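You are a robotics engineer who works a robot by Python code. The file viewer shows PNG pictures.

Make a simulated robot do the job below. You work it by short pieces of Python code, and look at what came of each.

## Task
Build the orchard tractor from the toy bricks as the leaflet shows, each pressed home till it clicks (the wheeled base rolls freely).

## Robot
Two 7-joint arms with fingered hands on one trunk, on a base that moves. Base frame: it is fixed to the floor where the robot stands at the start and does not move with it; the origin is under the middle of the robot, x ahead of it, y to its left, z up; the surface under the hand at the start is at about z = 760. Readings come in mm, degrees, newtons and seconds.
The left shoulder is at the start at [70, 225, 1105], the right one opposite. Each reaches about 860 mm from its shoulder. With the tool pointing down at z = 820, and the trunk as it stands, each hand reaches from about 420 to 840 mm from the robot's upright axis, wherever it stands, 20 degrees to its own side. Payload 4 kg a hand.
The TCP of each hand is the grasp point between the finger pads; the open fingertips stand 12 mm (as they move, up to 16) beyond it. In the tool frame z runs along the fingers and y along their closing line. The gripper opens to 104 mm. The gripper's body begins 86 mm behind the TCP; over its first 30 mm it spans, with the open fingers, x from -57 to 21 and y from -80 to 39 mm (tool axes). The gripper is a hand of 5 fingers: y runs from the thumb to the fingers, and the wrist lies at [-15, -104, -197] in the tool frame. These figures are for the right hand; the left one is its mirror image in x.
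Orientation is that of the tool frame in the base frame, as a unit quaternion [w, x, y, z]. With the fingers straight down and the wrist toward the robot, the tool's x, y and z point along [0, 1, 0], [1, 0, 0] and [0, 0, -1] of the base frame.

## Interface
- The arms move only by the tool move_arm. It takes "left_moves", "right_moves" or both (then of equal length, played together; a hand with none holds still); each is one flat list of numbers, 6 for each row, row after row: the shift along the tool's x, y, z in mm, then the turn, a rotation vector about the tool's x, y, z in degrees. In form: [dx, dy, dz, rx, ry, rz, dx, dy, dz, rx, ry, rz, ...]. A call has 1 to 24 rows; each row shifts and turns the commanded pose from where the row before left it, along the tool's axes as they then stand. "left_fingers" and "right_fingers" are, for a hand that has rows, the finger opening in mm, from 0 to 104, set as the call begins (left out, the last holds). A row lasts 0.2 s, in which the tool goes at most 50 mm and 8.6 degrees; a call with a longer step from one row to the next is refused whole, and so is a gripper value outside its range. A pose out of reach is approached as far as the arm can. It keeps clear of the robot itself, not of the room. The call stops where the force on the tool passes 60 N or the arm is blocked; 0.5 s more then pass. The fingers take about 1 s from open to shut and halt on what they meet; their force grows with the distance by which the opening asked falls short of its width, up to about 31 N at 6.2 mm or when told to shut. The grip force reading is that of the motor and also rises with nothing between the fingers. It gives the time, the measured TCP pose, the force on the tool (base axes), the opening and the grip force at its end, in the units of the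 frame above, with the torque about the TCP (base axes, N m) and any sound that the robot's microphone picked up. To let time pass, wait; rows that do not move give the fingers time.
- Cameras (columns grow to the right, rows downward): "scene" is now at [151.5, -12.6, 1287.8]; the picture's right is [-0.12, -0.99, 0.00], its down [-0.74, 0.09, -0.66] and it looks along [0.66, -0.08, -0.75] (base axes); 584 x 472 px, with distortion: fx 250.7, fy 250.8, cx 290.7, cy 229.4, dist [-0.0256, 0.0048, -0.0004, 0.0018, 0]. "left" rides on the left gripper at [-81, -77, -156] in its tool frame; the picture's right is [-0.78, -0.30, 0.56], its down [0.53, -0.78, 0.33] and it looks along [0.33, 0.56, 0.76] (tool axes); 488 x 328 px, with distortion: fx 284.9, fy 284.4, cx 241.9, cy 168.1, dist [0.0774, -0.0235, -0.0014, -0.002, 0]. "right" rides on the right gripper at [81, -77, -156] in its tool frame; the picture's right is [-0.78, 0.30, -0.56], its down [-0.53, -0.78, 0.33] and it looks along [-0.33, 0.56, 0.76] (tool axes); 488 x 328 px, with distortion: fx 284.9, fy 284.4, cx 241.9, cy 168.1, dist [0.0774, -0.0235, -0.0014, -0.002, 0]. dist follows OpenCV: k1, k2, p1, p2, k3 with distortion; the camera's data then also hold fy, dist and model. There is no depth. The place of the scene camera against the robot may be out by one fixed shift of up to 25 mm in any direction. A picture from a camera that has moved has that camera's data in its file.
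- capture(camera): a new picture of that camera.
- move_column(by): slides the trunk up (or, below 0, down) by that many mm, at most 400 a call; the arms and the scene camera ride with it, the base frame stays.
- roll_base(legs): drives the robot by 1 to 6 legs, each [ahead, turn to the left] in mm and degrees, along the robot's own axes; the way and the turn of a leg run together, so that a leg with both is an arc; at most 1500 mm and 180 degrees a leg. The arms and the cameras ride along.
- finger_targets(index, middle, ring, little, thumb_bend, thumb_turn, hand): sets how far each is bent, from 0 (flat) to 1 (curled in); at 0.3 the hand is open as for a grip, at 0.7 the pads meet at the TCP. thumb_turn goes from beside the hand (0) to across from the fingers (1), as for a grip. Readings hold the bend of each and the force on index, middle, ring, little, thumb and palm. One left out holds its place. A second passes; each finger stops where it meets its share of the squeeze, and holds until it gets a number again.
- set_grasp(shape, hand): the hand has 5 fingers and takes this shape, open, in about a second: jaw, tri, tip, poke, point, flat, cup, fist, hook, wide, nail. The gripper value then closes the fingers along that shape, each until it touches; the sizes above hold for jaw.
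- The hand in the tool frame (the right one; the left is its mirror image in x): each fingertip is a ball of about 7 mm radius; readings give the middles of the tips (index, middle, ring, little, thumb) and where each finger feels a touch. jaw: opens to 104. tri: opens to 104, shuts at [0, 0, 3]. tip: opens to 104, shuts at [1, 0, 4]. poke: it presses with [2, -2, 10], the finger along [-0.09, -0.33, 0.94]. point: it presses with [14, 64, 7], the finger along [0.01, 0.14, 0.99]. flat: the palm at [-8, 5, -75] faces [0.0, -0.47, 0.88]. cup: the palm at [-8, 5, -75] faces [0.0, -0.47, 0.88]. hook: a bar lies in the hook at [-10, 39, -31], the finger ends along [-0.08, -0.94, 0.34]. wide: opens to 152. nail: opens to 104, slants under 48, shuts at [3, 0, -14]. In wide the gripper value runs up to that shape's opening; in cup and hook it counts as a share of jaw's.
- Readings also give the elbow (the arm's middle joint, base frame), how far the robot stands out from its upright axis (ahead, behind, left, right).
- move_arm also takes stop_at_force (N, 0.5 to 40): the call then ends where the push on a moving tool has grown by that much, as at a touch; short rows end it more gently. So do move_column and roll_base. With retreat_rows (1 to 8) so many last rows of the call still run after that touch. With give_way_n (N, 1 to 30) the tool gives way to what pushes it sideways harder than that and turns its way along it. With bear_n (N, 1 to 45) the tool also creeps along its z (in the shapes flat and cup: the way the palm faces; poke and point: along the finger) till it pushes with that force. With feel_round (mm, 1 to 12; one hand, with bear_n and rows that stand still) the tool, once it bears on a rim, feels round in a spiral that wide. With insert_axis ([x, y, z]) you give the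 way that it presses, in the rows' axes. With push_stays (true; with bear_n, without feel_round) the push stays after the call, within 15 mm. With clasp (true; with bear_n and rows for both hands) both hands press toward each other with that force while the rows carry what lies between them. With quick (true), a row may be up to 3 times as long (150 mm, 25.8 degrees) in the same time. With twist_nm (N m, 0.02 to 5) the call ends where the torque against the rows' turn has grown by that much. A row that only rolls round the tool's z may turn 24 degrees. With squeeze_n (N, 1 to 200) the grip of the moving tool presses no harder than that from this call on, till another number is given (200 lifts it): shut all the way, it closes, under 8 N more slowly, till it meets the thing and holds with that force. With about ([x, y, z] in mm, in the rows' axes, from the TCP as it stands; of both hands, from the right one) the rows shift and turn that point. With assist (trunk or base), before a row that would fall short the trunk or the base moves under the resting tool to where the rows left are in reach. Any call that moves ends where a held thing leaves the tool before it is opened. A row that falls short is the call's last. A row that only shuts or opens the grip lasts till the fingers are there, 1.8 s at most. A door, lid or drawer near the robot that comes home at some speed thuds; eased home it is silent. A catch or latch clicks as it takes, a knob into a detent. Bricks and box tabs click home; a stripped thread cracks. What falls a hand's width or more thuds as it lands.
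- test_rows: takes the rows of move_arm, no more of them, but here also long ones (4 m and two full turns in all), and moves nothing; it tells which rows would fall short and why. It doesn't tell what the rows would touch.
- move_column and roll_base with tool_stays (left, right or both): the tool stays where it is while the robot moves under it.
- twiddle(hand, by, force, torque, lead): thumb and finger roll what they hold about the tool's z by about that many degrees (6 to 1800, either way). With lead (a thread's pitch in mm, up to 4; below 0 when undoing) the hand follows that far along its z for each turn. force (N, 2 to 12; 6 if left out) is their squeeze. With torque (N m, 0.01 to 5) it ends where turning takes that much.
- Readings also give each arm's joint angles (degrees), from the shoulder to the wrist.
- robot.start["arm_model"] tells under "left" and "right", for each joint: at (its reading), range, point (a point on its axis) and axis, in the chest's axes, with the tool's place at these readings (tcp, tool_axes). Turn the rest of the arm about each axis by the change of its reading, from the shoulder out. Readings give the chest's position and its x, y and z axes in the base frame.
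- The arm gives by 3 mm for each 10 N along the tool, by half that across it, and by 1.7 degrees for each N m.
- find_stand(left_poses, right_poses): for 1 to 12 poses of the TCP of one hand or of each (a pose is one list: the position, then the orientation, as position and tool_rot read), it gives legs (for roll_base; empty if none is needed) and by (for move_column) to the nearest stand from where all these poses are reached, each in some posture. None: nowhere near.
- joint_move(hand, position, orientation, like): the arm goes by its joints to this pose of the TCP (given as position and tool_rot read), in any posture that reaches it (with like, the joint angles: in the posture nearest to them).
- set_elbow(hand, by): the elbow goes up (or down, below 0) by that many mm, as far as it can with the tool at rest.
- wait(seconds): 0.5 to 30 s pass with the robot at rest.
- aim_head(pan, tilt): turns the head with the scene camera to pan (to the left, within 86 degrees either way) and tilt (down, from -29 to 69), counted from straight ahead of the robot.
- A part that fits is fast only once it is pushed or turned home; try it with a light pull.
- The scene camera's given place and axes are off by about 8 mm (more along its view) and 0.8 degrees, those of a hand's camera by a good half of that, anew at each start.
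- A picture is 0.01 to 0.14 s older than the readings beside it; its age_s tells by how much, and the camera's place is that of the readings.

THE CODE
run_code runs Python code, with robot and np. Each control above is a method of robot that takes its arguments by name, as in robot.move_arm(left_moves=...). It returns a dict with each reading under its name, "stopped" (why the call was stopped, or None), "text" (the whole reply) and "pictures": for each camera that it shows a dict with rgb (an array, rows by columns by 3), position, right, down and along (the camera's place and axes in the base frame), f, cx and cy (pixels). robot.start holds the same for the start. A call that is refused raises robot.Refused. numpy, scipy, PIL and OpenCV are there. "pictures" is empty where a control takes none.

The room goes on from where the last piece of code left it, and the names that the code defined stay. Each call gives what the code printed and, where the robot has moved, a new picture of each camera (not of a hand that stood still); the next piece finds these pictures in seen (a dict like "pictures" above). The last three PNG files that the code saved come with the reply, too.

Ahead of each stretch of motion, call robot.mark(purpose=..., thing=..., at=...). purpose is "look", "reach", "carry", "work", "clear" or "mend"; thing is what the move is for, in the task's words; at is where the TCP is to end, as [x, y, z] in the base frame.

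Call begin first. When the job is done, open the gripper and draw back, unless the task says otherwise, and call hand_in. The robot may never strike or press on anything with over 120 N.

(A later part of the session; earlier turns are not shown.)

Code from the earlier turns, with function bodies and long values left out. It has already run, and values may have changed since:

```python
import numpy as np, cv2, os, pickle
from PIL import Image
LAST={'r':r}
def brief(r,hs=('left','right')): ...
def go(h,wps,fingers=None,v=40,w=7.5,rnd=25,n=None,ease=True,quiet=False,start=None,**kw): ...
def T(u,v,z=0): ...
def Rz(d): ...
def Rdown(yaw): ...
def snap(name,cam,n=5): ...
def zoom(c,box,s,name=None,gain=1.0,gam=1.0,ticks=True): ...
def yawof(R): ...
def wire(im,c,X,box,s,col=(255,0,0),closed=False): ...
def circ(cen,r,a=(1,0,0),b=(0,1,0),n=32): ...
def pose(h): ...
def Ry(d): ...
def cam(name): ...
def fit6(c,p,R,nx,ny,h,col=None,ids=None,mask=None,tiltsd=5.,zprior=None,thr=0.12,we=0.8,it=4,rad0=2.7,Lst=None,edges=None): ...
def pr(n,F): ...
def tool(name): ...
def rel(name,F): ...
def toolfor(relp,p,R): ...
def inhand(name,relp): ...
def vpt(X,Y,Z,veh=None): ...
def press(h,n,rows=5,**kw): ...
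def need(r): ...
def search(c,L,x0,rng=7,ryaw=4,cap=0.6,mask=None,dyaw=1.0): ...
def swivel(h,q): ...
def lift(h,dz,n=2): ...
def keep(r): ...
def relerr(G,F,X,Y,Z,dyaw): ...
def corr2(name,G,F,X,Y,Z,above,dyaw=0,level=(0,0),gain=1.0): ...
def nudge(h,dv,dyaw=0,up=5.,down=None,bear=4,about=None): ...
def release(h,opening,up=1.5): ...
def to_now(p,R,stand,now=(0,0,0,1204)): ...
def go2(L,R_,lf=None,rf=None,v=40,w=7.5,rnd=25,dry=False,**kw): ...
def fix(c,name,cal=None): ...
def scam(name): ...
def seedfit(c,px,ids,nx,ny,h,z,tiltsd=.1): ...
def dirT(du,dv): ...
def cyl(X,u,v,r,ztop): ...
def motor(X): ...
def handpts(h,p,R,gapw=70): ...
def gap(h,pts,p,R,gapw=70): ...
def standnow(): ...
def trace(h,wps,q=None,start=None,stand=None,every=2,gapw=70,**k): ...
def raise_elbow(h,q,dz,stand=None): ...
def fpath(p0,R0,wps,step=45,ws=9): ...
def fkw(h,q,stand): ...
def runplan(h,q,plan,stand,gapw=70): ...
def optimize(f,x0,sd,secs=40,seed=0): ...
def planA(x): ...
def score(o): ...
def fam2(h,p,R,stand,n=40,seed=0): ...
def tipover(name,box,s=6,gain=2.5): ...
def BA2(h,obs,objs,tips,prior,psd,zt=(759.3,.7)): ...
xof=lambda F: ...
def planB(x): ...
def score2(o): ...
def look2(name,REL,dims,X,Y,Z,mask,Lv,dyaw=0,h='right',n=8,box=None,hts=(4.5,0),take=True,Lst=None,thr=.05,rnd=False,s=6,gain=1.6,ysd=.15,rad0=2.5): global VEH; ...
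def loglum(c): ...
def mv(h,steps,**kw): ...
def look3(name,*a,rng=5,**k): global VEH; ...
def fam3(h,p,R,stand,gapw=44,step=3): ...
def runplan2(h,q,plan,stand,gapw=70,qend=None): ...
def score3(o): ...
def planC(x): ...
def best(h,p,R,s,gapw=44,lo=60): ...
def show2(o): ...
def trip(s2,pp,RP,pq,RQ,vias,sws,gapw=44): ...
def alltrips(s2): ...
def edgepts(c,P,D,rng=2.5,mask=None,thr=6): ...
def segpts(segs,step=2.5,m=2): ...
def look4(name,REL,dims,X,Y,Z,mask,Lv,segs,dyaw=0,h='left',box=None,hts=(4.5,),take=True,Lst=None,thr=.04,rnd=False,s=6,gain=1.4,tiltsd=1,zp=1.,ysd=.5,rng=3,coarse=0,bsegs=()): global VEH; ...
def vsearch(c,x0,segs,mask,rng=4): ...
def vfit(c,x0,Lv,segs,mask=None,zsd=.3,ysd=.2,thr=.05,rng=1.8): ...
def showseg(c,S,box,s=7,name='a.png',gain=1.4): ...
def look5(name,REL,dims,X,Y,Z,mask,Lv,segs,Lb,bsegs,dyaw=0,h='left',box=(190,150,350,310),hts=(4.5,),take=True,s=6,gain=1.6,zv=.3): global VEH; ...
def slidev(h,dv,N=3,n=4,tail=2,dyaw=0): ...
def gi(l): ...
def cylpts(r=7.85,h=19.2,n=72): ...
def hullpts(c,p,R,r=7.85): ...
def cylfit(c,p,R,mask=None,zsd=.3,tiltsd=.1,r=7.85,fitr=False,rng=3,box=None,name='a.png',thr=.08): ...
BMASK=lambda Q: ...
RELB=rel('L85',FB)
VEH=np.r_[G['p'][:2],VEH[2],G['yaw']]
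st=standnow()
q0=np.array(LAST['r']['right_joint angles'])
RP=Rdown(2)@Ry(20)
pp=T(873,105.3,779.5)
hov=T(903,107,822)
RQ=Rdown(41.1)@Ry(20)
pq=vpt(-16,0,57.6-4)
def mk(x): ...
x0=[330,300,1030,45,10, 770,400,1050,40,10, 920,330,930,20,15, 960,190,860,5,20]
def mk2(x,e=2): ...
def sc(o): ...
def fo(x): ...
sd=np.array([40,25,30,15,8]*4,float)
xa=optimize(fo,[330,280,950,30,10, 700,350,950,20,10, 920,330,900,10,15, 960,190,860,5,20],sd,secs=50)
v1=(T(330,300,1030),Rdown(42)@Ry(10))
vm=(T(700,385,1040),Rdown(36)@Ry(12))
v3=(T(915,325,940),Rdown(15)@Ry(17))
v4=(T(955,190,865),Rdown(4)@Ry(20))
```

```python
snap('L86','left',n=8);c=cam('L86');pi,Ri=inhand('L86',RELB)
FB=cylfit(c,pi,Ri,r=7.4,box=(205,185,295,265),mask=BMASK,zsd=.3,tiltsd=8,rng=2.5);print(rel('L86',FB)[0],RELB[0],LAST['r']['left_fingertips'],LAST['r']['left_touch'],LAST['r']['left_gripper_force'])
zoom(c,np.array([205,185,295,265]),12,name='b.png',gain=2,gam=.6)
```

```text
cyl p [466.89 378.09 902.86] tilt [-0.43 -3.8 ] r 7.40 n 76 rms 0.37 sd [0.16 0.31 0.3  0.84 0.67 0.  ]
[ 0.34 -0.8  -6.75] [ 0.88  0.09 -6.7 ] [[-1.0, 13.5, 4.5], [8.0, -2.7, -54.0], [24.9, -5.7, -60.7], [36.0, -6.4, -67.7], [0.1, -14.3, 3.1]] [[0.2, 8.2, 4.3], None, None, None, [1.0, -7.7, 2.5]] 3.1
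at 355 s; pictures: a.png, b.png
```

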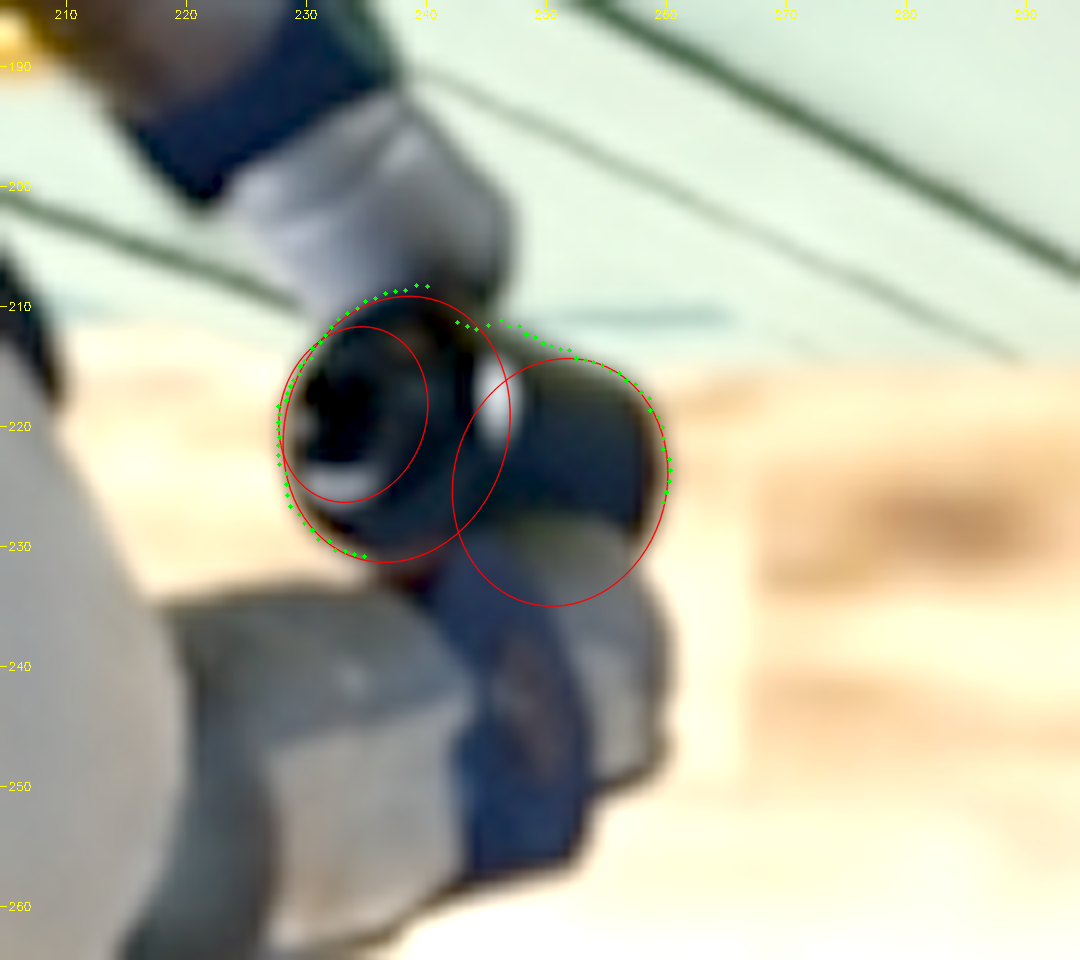

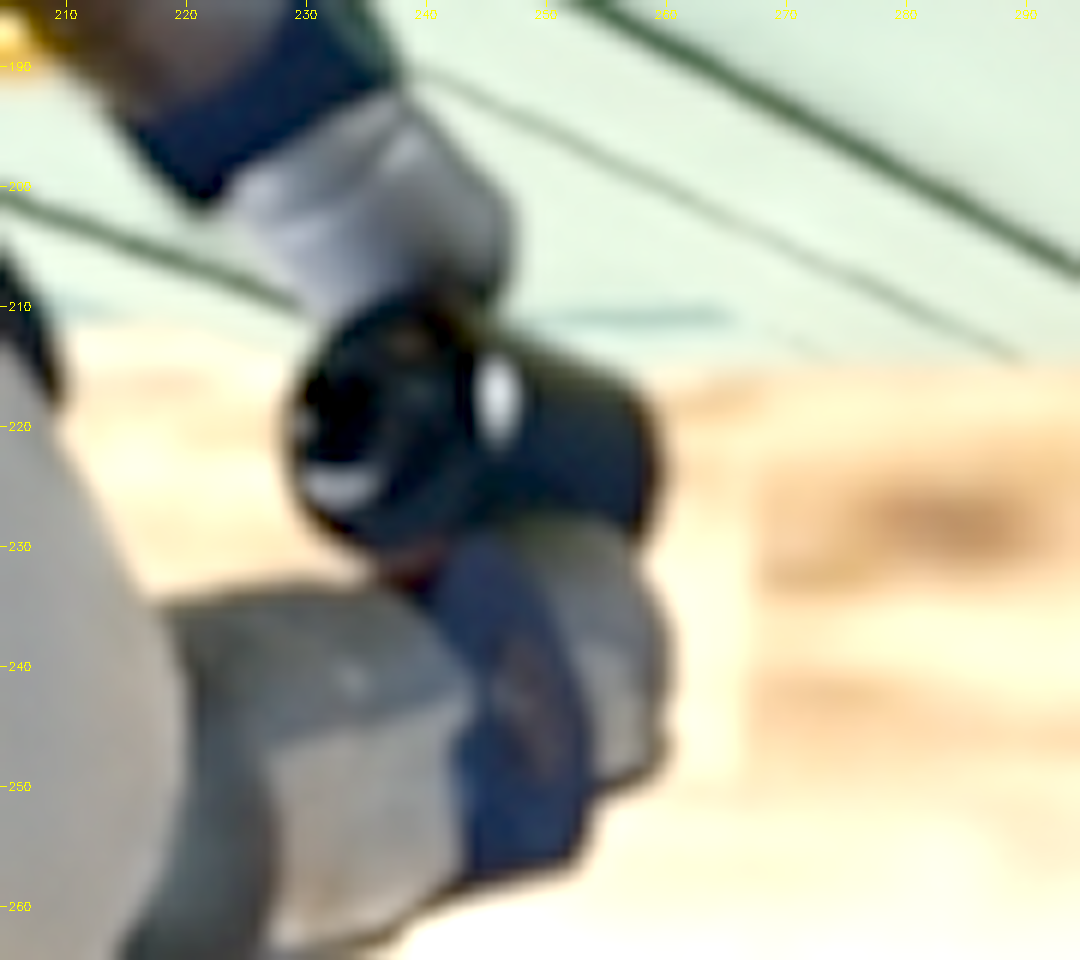

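```python
RELB=(np.array([0.6,-0.3,-6.7]),RELB[1])
sB=toolfor(RELB,vpt(24,-8,51.2),Rz(VEH[3]));print(sB[0],yawof(sB[1]))
WL=[(sB[0]+[-8,40,50],sB[1]),(sB[0]+[0,0,26],sB[1])]
pr_,Rr_=pose('right');WR=[(pr_+[10,-5,45],Rr_),v1,vm]
q=trace('right',WR,v=46,gapw=50,every=4);t=go2(WL,WR,v=46,dry=True)
if 'every row' in t['text']:
    robot.mark(purpose='carry',thing='black 1x1 round brick',at=[float(k) for k in sB[0]])
    r=need(go2(WL,WR,v=46));snap('L87','left',n=8);zoom(cam('L87'),np.array([170,150,370,300]),6,name='a.png',gain=1.8,gam=.65)
```

```text
[538.6  131.44 839.8 ] 41.29654820571356
0 [145. 164. 894.] q [ 50 -10 -88  73  14 -71  82] e 0 sw 57 elbow [ 536.  137. 1118.] (51, 192, 454)
4 [263. 252. 989.] q [ 57  14 -79 100  27 -77  74] e 0 sw 64 elbow [ 662.  209. 1153.] (78, 119, 370)
8 [ 416.  320. 1032.] q [ 58  42 -70 114  41 -69  64] e 0 sw 72 elbow [ 815.  203. 1195.] (120, 85, 279)
12 [ 591.  360. 1037.] q [ 54  71 -66 116  58 -50  47] e 0 sw 86 elbow [ 945.  122. 1257.] (167, 46, 221)
15 [ 700.  385. 1040.] q [ 52  83 -66 108  78 -40  25] e 0 sw 95 elbow [ 982.   74. 1296.] (179, 98, 204)
min gaps (arm, hand, motor) [ 51  46 204] max err 0.3
every row is in reach
left fingertips at the last pose, as now bent (base frame): [[549.0, 139.0, 861.0], [531.0, 135.0, 919.0], [518.0, 146.0, 926.0], [510.0, 154.0, 932.0], [528.0, 122.0, 861.0]]
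right fingertips at the last pose, as now bent (base frame): [[882.0, -300.0, 1038.0], [892.0, -314.0, 1034.0], [879.0, -358.0, 1090.0], [884.0, -369.0, 1093.0], [838.0, -344.0, 1037.0]]
t 358.3 stopped: None | base [233.4, -259.3, 30.6] chest z 1324.0
  left [540.8, 131.7, 866.4] [-0.001, 0.412, 0.911, -0.001] F [0.5, -0.2, -0.1] T [-0.01, -0.03, -0.01] gap 10.5 grip 3.2 ff [3.4, 0.1, 0.0, 0.0, 3.4, 0.1] J [-2.0, 15.5, -21.2, 112.6, -7.7, -74.6, 36.9]
  right [862.3, -324.8, 1042.1] [-0.093, 0.449, 0.887, 0.046] F [-0.5, 0.4, 0.3] T [-0.01, 0.02, -0.01] gap 45.5 grip 0.3 ff [0.0, 0.0, 0.0, 0.1, 0.0, 0.0] J [54.0, 82.8, -67.6, 107.6, 78.4, -40.3, 25.0]
  >> left joints allow a turn about the tool's z of: [240.0, -50.0]
  >> right joints allow a turn about the tool's z of: [150.0, -180.0]
at 358 s; pictures: scene, right, left, a.png
```

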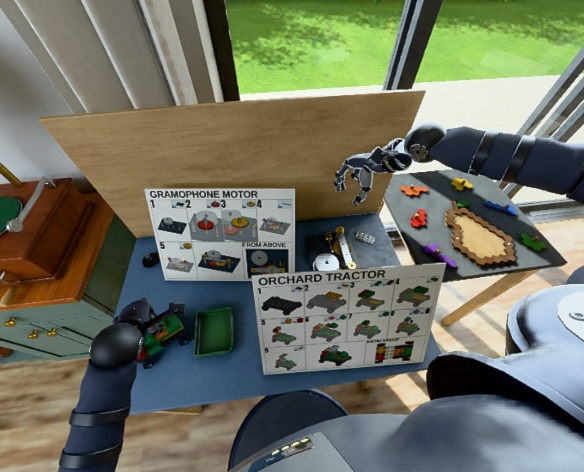

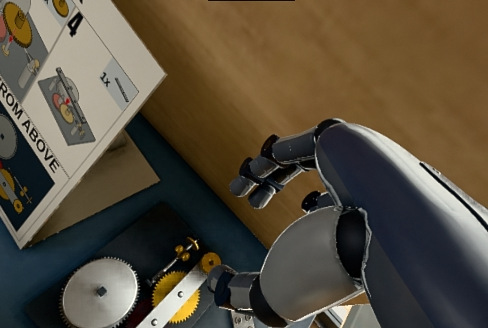

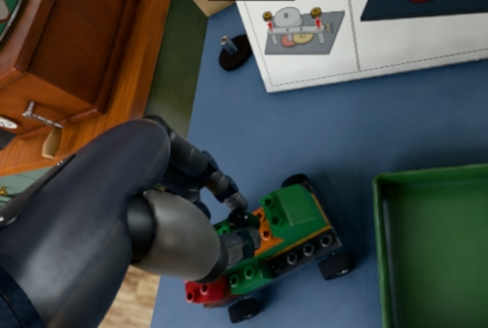

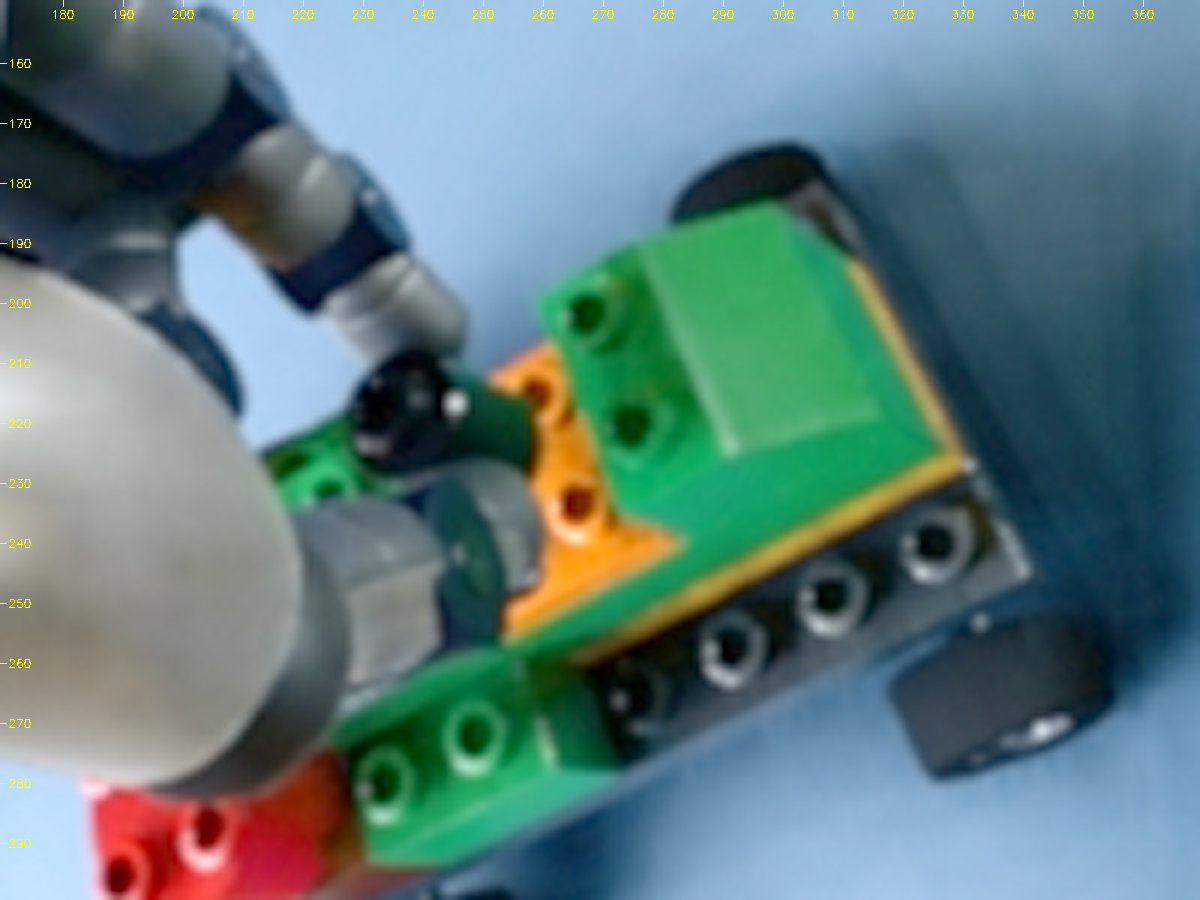

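```python
LVB=np.array([(8,-24,0),(24,-24,0),(40,-24,0),(56,-24,0),(40,8,44.8),(40,-8,44.8),(-8,-24,19.2),(-24,-24,19.2),(-40,-24,38.4),(-56,-24,38.4)],float)
def lookB(name,take=True,Lv=LVB,hts=(),extra=()):
    global VEH
    if take:snap(name,'left',n=8)
    c=cam(name);L=np.array(list(Lv)+list(extra),float);x,s_=search(c,L,VEH,rng=4,ryaw=2)
    G=fit6(c,x[:3],Rz(x[3]),8,4,9.6,Lst=L,thr=.06,tiltsd=.3,rad0=2.0);pr('veh',G);VEH=np.r_[G['p'][:2],VEH[2],G['yaw']]
    pi,Ri=inhand(name,RELB);H=dict(p=pi,R=Ri,dims=(1,1,19.2));print('by hand pose: bottom err',relerr(G,H,24,-8,32,0)[0],'tilt',relerr(G,H,24,-8,32,0)[2])
    F=cylfit(c,pi,Ri,r=7.5,mask=BMASK,zsd=.05,tiltsd=2,rng=2);e=relerr(G,F,24,-8,32,0);print('by outline: bottom err',e[0],'tilt',e[2],'rel',rel(name,F)[0])
    box=np.array([170,170,350,310]);im=zoom(c,box,6,gain=1.8,gam=.65);M=cylpts(7.5)
    for j in range(3):wire(im,c,F['p']+np.r_[M[72*j:72*j+72],M[72*j:72*j+1]]@F['R'].T,box,6,(255,0,0))
    for l in list(L)+[(24,-8,32),(24,8,32)]:wire(im,c,G['p']+circ(np.array(l,float),4.8)@G['R'].T,box,6,(0,255,255))
    for u in list(G['Us'])+list(F['Q']):cv2.circle(im,tuple(np.round((u-box[:2]+.5)*6).astype(int).tolist()),2,(0,255,0),-1)
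    Image.fromarray(im).save('a.png');return F,H,G
F,H,G=lookB('L87',take=False,extra=[(24,-8,32),(24,8,32)])
```

```text
veh p [527.27 154.66 795.25] yaw -48.92 tilt [0.24 0.36] studs 12 edge 0 rms 0.19 sd [0.15 0.29 0.5  0.23 0.24 0.15]
by hand pose: bottom err [ 1.71  2.13 25.61] tilt [ 0.32 -0.12]
cyl p [540.86 132.3  872.15] tilt [ 2.63 -1.94] r 7.50 n 72 rms 0.45 sd [0.19 0.19 0.05 0.9  0.79 0.  ]
by outline: bottom err [ 0.56  2.87 25.66] tilt [3.3  0.29] rel [ 0.51  0.61 -6.7 ]
at 358 s; pictures: a.png
```

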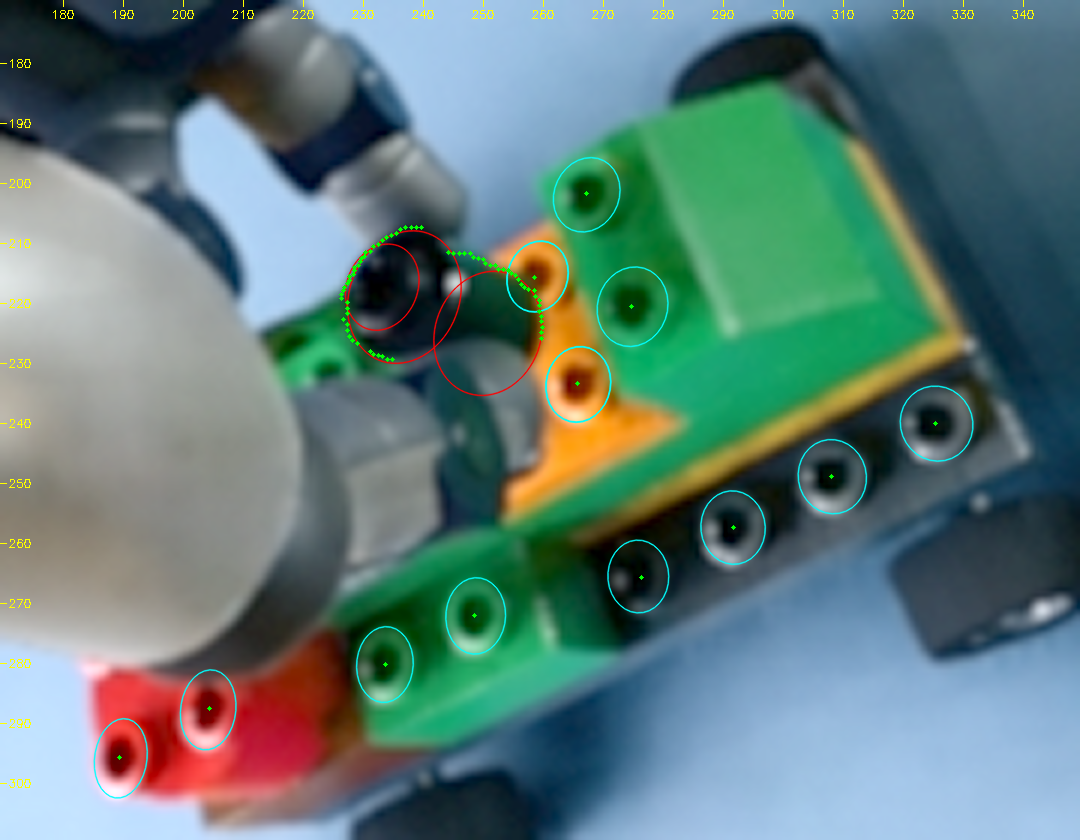

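```python
F['yaw']=G['yaw'];Fq=dict(F);Fq['p']=(F['p']+H['p'])/2
st_,tg=corr2('L87',G,Fq,24-1.6,-8,32,11,level=(0.65,0));
tg=(tg[0],Rz(yawof(st_[1])-yawof(tg[1]))@tg[1]);print(Rz(-VEH[3])@(tg[0]-st_[0]),yawof(tg[1]))
r=need(go('left',[(st_[0]+(tg[0]-st_[0])*[1,1,.3],tg[1]),tg],start=st_,n=4,rnd=3))
F,H,G=lookB('L88')
```

```text
[ -2.76  -2.41 -14.6 ] 41.37641124650344
t 359.5 stopped: None | base [233.4, -259.3, 30.6] chest z 1324.0
  left [534.3, 131.0, 849.5] [0.02, 0.413, 0.91, -0.006] F [0.6, 0.6, -0.7] T [0.0, 0.01, -0.01] gap 10.5 grip 2.9 ff [3.4, 0.0, 0.1, 0.1, 3.4, 0.0] J [-4.5, 16.3, -20.0, 111.3, -6.2, -69.3, 37.8]
  >> left joints allow a turn about the tool's z of: [240.0, -50.0]
veh p [526.24 153.58 795.96] yaw -48.98 tilt [0.16 0.03] studs 10 edge 0 rms 0.34 sd [0.15 0.27 0.43 0.2  0.23 0.18]
by hand pose: bottom err [-2.01 -1.28  8.97] tilt [-2.29 -0.28]
cyl p [534.06 132.1  856.1 ] tilt [ 0.44 -0.16] r 7.50 n 60 rms 0.34 sd [0.18 0.2  0.05 0.97 0.73 0.  ]
by outline: bottom err [-2.89 -0.39  8.96] tilt [0.32 0.09] rel [ 0.4   0.74 -6.69]
at 360 s; pictures: scene, left, a.png
```

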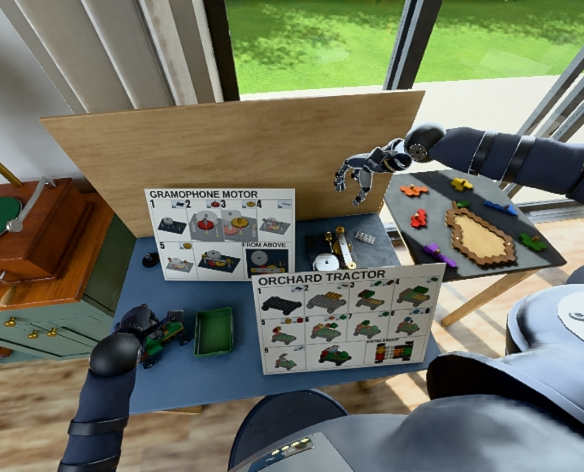

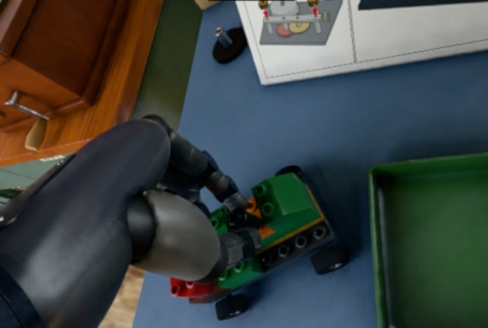

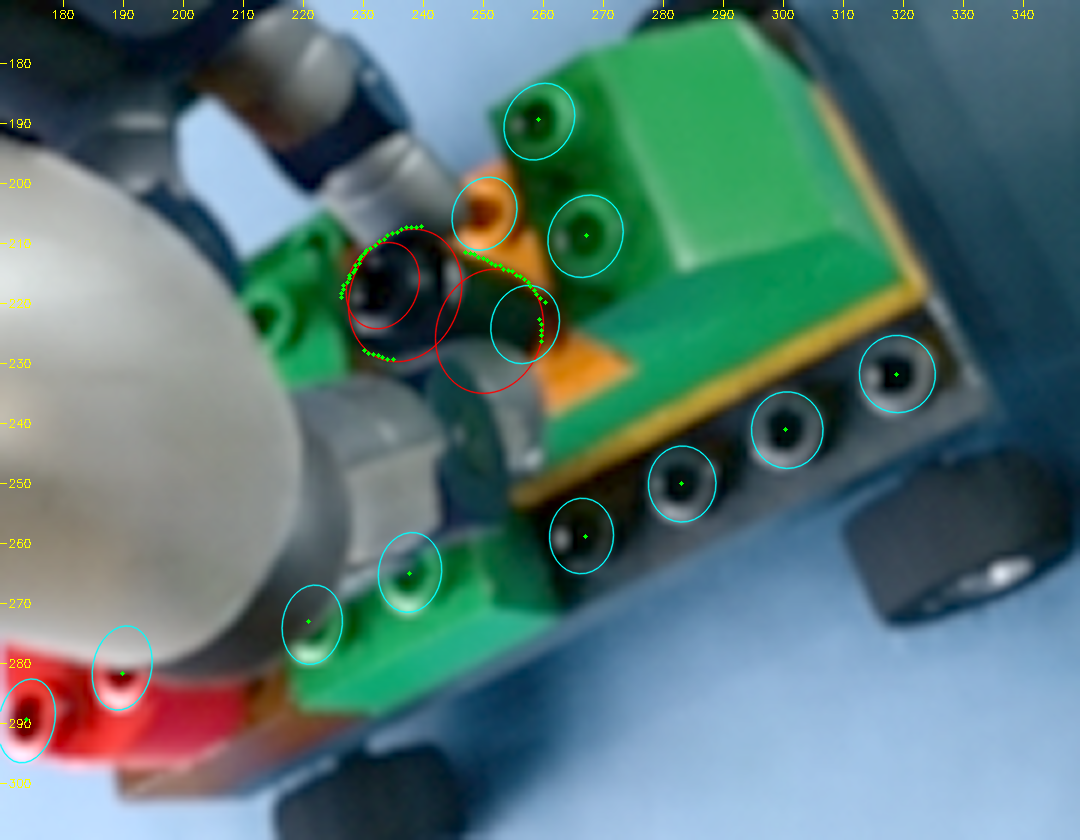

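```python
RELB=(np.array([0.45,0.35,-6.7]),tool('L88')[1].T@F['R'])
LVB=np.array([(24,-24,0),(40,-24,0),(56,-24,0),(8,-24,0),(40,8,44.8),(40,-8,44.8),(-56,-24,38.4)],float)
r=mv('left',[(1.4,.35,-.5),(1.3,.35,-.5)])
F,H,G=lookB('L89',Lv=LVB)
```

```text
moved [ 3.67  2.75 -0.09] F [0.6, 1.0, 0.3] thumb [-0.4, -12.8, 3.6]
veh p [528.32 153.85 796.13] yaw -48.95 tilt [0.25 0.04] studs 6 edge 0 rms 0.13 sd [0.17 0.3  0.52 0.2  0.27 0.18]
by hand pose: bottom err [-0.47  0.16  8.73] tilt [0.26 0.03]
cyl p [538.69 130.24 856.03] tilt [ 1.24 -3.87] r 7.50 n 50 rms 0.38 sd [0.18 0.22 0.05 1.51 0.81 0.  ]
by outline: bottom err [-1.01  0.83  8.79] tilt [ 3.59 -1.82] rel [-0.38  0.26 -6.67]
at 360 s; pictures: scene, a.png
```

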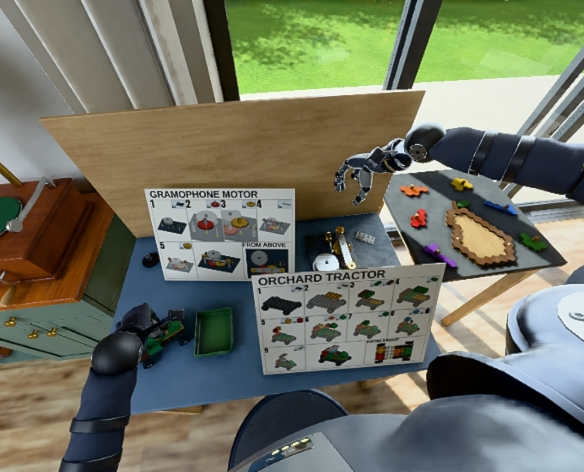

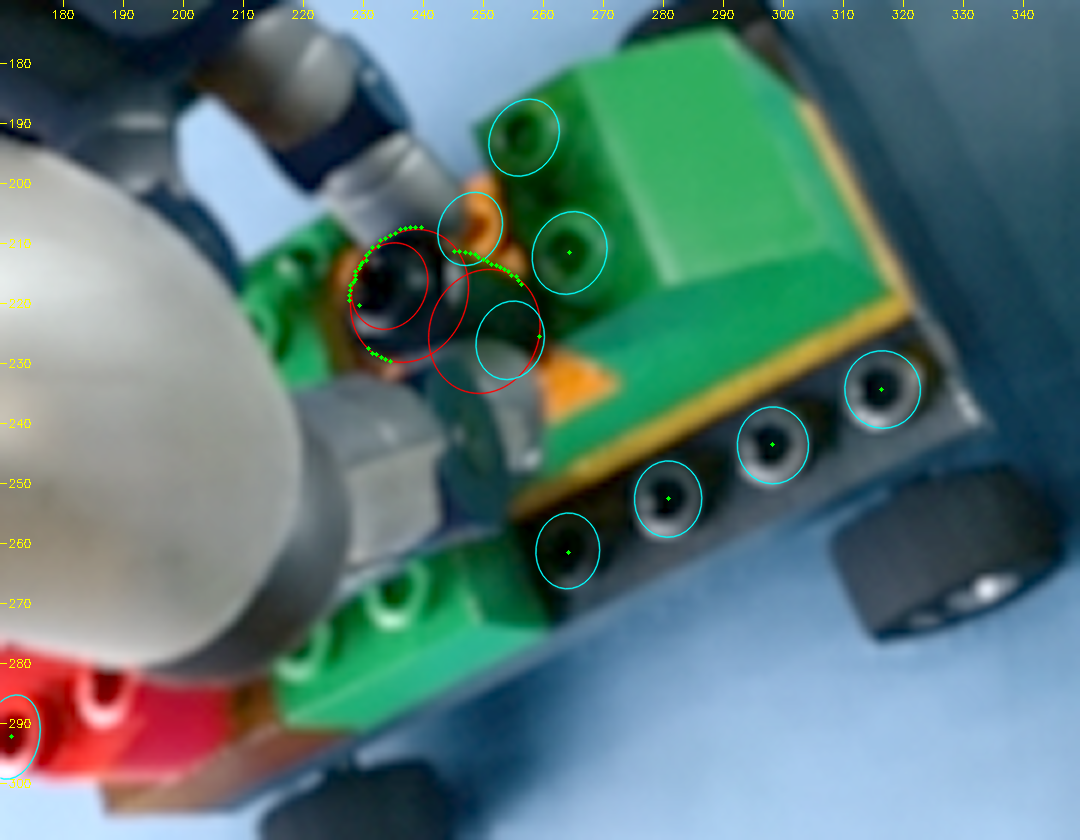

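```python
r=need(press('left',2,rows=4))
F,H,G=lookB('L90',Lv=LVB)
```

```text
t 361.3 stopped: None | base [233.4, -259.3, 30.6] chest z 1324.0
  left [538.2, 130.6, 845.4] [0.02, 0.413, 0.911, -0.006] F [-0.9, -0.3, 0.0] T [0.0, 0.01, -0.01] gap 10.5 grip 2.8 ff [3.5, 0.0, 0.0, 0.1, 3.4, 0.0] J [-4.1, 15.9, -20.2, 110.3, -6.6, -68.9, 37.9]
  >> left joints allow a turn about the tool's z of: [240.0, -50.0]
[[0.6, 14.1, 4.0], [8.0, -2.7, -54.0], [24.9, -5.7, -60.7], [36.0, -6.4, -67.7], [-0.4, -12.8, 3.6]] [[0.2, 7.4, 3.8], None, None, None, [1.0, -7.1, 3.3]]
veh p [527.07 153.94 795.14] yaw -48.91 tilt [0.35 0.03] studs 7 edge 0 rms 0.24 sd [0.17 0.35 0.56 0.2  0.28 0.19]
by hand pose: bottom err [-0.54  0.55  5.67] tilt [ 0.27 -0.1 ]
cyl p [537.55 131.73 851.96] tilt [1.2  3.81] r 7.50 n 71 rms 0.54 sd [0.16 0.19 0.05 1.29 0.81 0.  ]
by outline: bottom err [ 0.37 -0.28  5.72] tilt [-2.29  3.12] rel [ 0.6   0.86 -6.7 ]
at 361 s; pictures: scene, left, a.png
```

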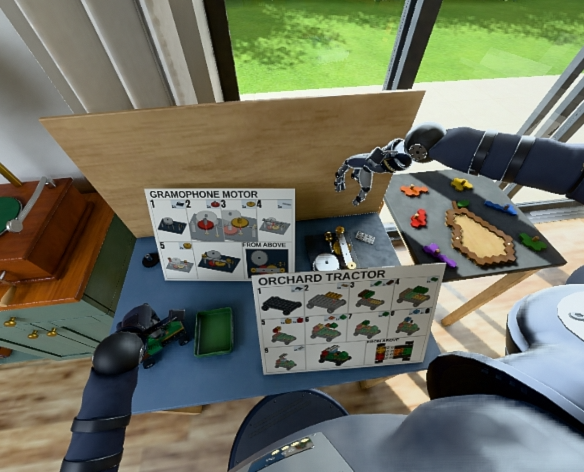

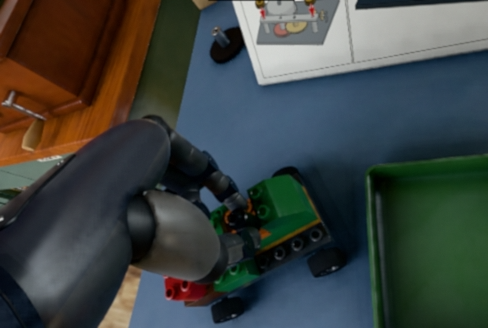

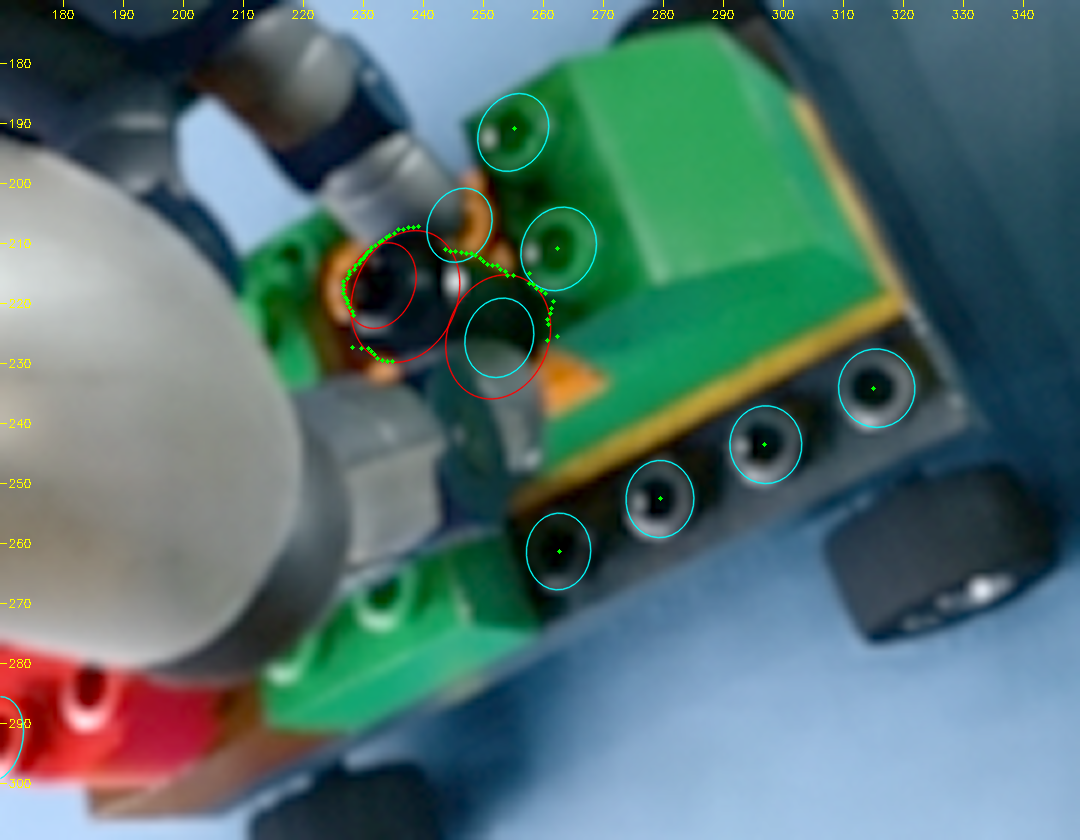

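```python
r=need(press('left',2.5,rows=6))
F,H,G=lookB('L91',Lv=LVB)
```

```text
t 363.0 stopped: None | base [233.4, -259.3, 30.6] chest z 1325.1
  left [537.5, 129.4, 843.4] [0.02, 0.413, 0.911, -0.005] F [-0.6, -0.2, 3.3] T [-0.03, -0.02, -0.01] gap 9.7 grip 6.0 ff [5.8, 0.1, 0.0, 0.0, 6.2, 0.0] J [-4.3, 15.8, -20.3, 109.9, -6.9, -68.3, 38.1]
  >> left joints allow a turn about the tool's z of: [240.0, -50.0]
[[-1.8, 12.5, 3.8], [8.2, -2.4, -56.1], [25.1, -5.1, -63.7], [36.4, -6.4, -68.1], [-0.4, -13.7, 2.9]] [[0.2, 6.4, 4.5], None, None, None, [1.0, -7.6, 2.9]]
veh p [527.34 153.06 796.12] yaw -49.05 tilt [0.17 0.11] studs 7 edge 0 rms 0.21 sd [0.15 0.28 0.46 0.2  0.23 0.17]
by hand pose: bottom err [-0.41 -0.02  2.55] tilt [ 0.4  -0.07]
cyl p [536.41 130.6  849.88] tilt [-0.61  1.41] r 7.50 n 64 rms 0.56 sd [0.17 0.2  0.05 1.83 0.88 0.  ]
by outline: bottom err [-0.49 -0.16  2.55] tilt [-1.49  0.26] rel [ 1.31  0.35 -6.73]
at 363 s; pictures: scene, a.png
```

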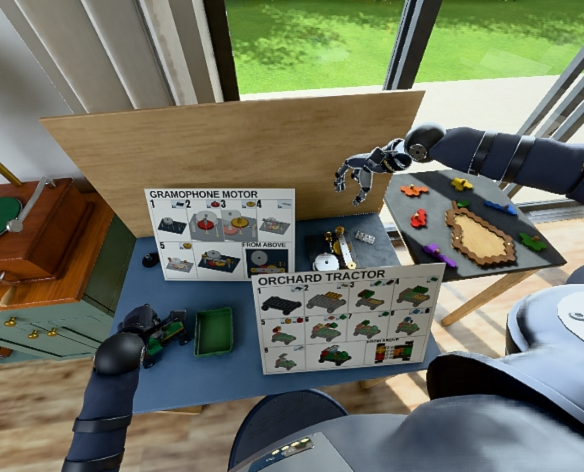

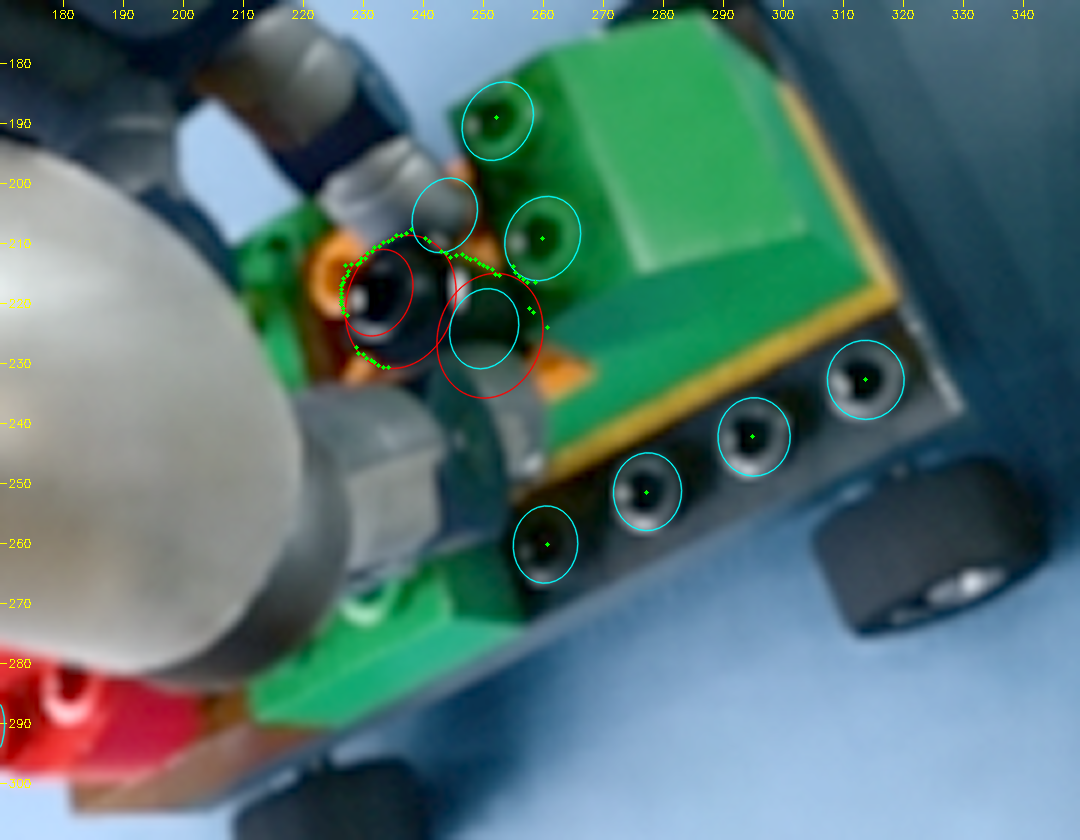

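```python
robot.mark(purpose='work',thing='black 1x1 round brick',at=[537.5,129.4,840.])
r=need(press('left',7.5,rows=8,squeeze_n=10))
F,H,G=lookB('L92',Lv=LVB)
```

```text
t 364.8 stopped: None | base [233.4, -259.3, 30.6] chest z 1325.1
  left [538.1, 129.3, 840.0] [0.022, 0.412, 0.911, -0.004] F [-0.7, -0.4, 7.5] T [0.04, -0.05, 0.01] gap 9.8 grip 10.4 ff [13.8, 0.0, 0.0, 0.1, 11.4, 0.0] J [-4.4, 15.8, -20.3, 109.2, -7.0, -67.3, 38.2]
  >> left joints allow a turn about the tool's z of: [240.0, -50.0]
[[-1.8, 12.5, 3.8], [8.4, -2.0, -57.6], [25.0, -4.2, -64.8], [36.8, -4.9, -70.8], [-0.2, -13.6, 3.6]] [[-0.8, 9.8, 6.0], None, None, None, [0.7, -7.8, 3.7]]
veh p [527.2  152.61 796.16] yaw -49.48 tilt [0.1  0.05] studs 7 edge 0 rms 0.19 sd [0.14 0.28 0.44 0.21 0.22 0.16]
by hand pose: bottom err [-0.34  1.44 -0.88] tilt [ 0.26 -0.21]
cyl p [537.22 131.16 846.49] tilt [1.18 4.48] r 7.50 n 70 rms 0.62 sd [0.16 0.23 0.05 1.54 0.77 0.  ]
by outline: bottom err [-0.1   0.06 -0.8 ] tilt [-2.67  3.7 ] rel [ 1.42  0.6  -6.74]
at 365 s; pictures: scene, left, a.png
```

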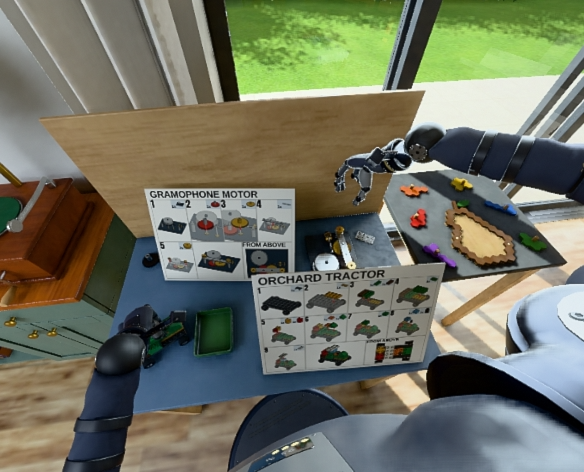

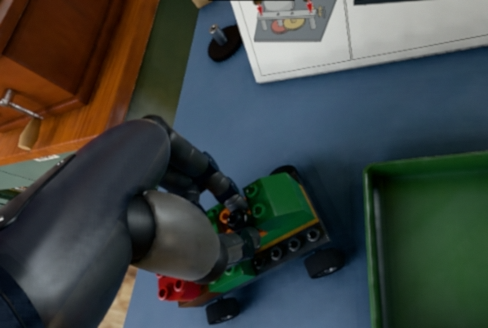

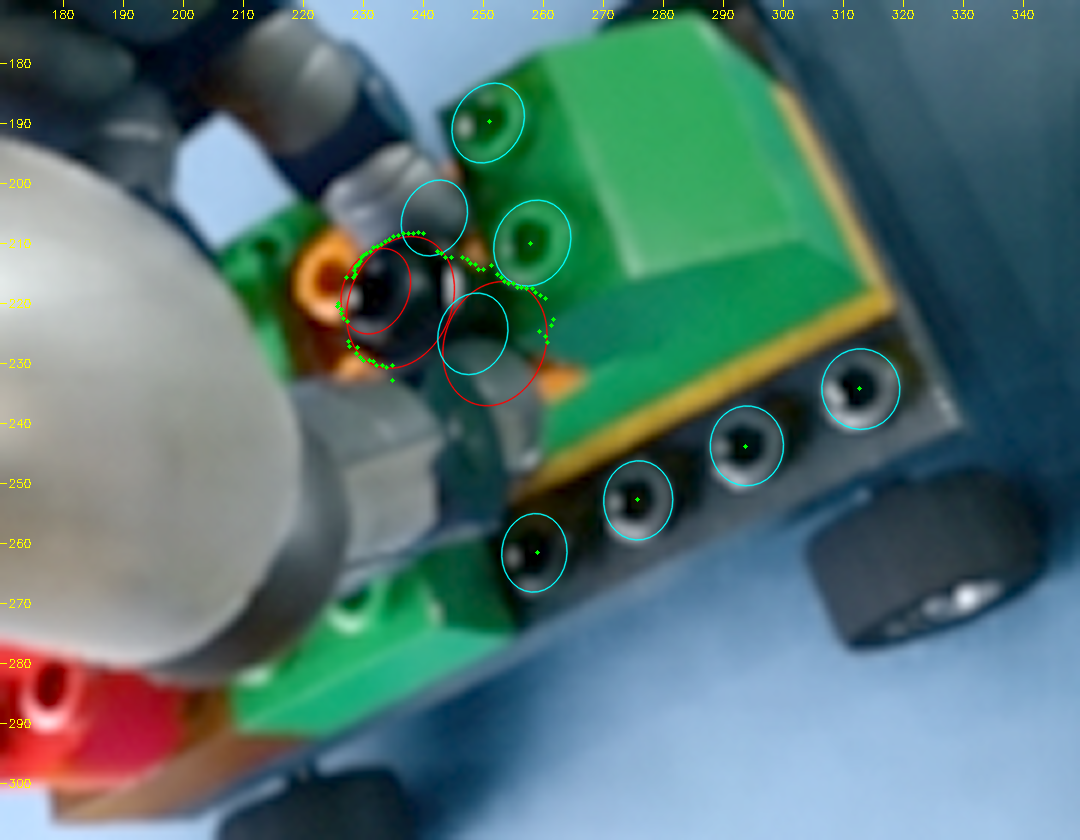

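```python
r=need(release('left',24));r=lift('left',20);brief(r,('left',))
snap('L93','left',n=8);c=cam('L93');x,s_=search(c,LVB,VEH,rng=4,ryaw=2);G=fit6(c,x[:3],Rz(x[3]),8,4,9.6,Lst=LVB,thr=.06,tiltsd=.3,rad0=2.0);pr('veh',G);VEH=np.r_[G['p'][:2],VEH[2],G['yaw']]
box=np.array([190,170,330,290]);im=zoom(c,box,8,gain=2.2,gam=.6);M=cylpts(7.6);pb=G['p']+G['R']@[24,-8,51.2]
for j in range(3):wire(im,c,pb+np.r_[M[72*j:72*j+72],M[72*j:72*j+1]]@G['R'].T,box,8,(255,0,0))
Image.fromarray(im).save('a.png');p,R=tool('L93');print('stud in tool',R.T@(pb-p))
```

```text
t 366.0 stopped: None | base [233.4, -259.3, 30.6] chest z 1325.0
  left [537.7, 129.5, 840.3] [0.02, 0.412, 0.911, -0.006] F [-0.5, -0.8, 0.6] T [-0.02, -0.05, 0.07] gap 9.8 grip 9.7 ff [10.4, 0.0, 0.0, 0.1, 10.2, 0.0] J [-4.3, 15.8, -20.2, 109.4, -6.9, -67.9, 38.0]
  >> left joints allow a turn about the tool's z of: [240.0, -50.0]
[[-1.8, 12.5, 3.8], [8.4, -2.0, -57.6], [25.0, -4.2, -64.8], [36.8, -4.9, -70.8], [-0.2, -13.6, 3.6]] [[0.1, 7.9, 3.9], None, None, None, [-0.1, -7.6, 2.8]]
t 367.7 stopped: None | base [233.4, -259.3, 30.6] chest z 1325.0
  left [536.8, 130.5, 842.4] [0.02, 0.412, 0.911, -0.006] F [-0.5, -1.0, 0.3] T [0.02, 0.04, 0.01] gap 22.6 grip 0.1 ff [0.1, 0.0, 0.0, 0.1, 0.0, 0.1] J [-4.4, 15.9, -20.1, 109.7, -6.7, -68.0, 38.0]
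  >> left joints allow a turn about the tool's z of: [240.0, -50.0]
t 368.5 stopped: None | base [233.4, -259.3, 30.6] chest z 1325.0
  left [537.3, 130.9, 862.0] [0.02, 0.412, 0.911, -0.006] F [0.5, 0.4, -0.2] T [0.02, 0.04, -0.02] gap 22.6 grip 0.0 ff [0.1, 0.0, 0.1, 0.1, 0.1, 0.0] J [-3.8, 16.0, -19.7, 112.9, -5.9, -71.6, 37.1]
  >> left joints allow a turn about the tool's z of: [240.0, -50.0]
veh p [527.38 153.8  797.1 ] yaw -49.64 tilt [-0.07  0.23] studs 7 edge 0 rms 0.10 sd [0.14 0.28 0.51 0.22 0.22 0.17]
stud in tool [ 0.8  -0.82 13.12]
at 368 s; pictures: scene, left, a.png
```

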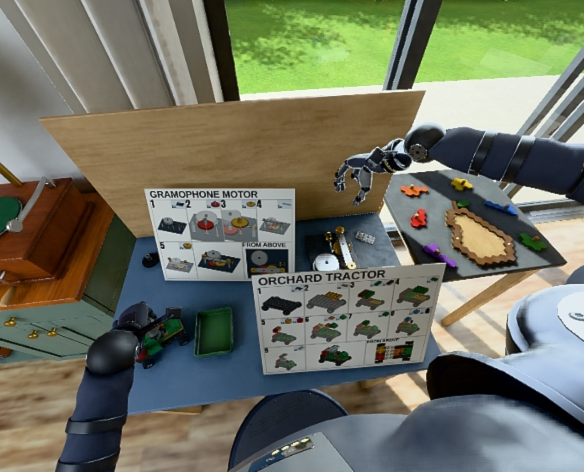

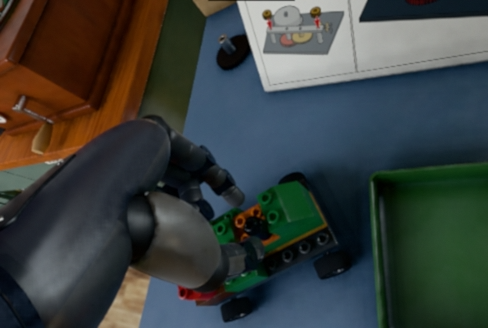

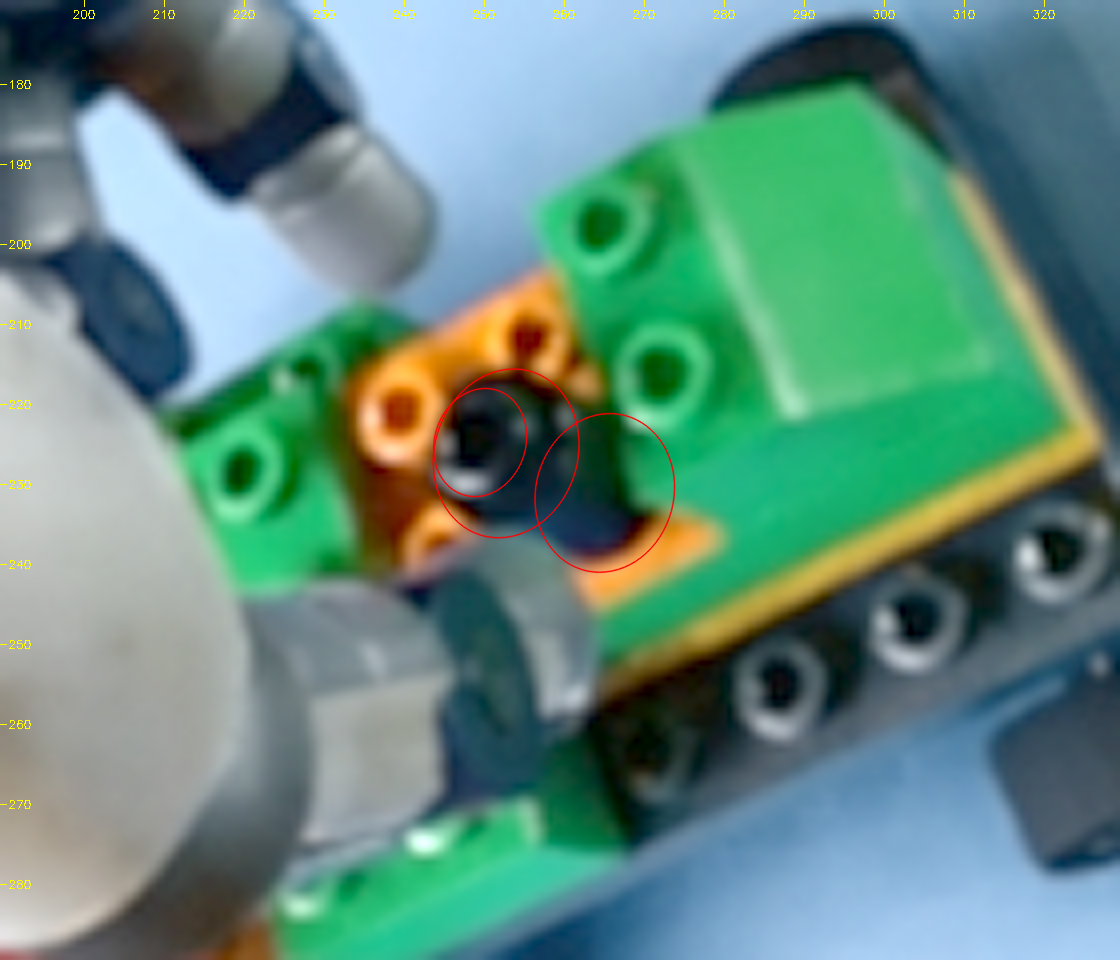

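```python
r=need(keep(robot.move_arm(left_moves=[1.3,-.2,0,0,0,0]*2+[0]*6*4,left_fingers=0,squeeze_n=12)));brief(r,('left',));print(r['left_fingertips'])
snap('L94','left',n=8);c=cam('L94');x,s_=search(c,LVB,VEH,rng=4,ryaw=2);G=fit6(c,x[:3],Rz(x[3]),8,4,9.6,Lst=LVB,thr=.06,tiltsd=.3,rad0=2.0);pr('veh',G)
pb=G['p']+G['R']@[24,-8,51.2];p,R=tool('L94');print('stud in tool',R.T@(pb-p));zoom(c,np.array([190,170,330,290]),8,name='a.png',gain=2.2,gam=.6)
```

```text
t 370.1 stopped: None | base [233.4, -259.3, 30.6] chest z 1325.0
  left [536.1, 131.1, 861.5] [0.02, 0.412, 0.911, -0.006] F [0.8, 0.8, -0.8] T [0.02, 0.02, 0.01] gap 0.3 grip 11.7 ff [0.0, 0.1, 0.0, 0.0, 0.0, 0.0] J [-3.9, 16.2, -19.6, 112.9, -5.8, -71.5, 37.1]
  >> left joints allow a turn about the tool's z of: [240.0, -50.0]
[[-3.4, 3.2, 4.6], [8.3, -4.1, -51.9], [25.0, -7.2, -60.6], [36.1, -7.1, -66.6], [1.1, -5.9, 2.9]]
veh p [526.63 153.48 796.56] yaw -49.38 tilt [0.17 0.03] studs 7 edge 0 rms 0.24 sd [0.16 0.28 0.53 0.2  0.24 0.18]
stud in tool [-0.78 -0.69 13.84]
at 370 s; pictures: scene, left, a.png
```

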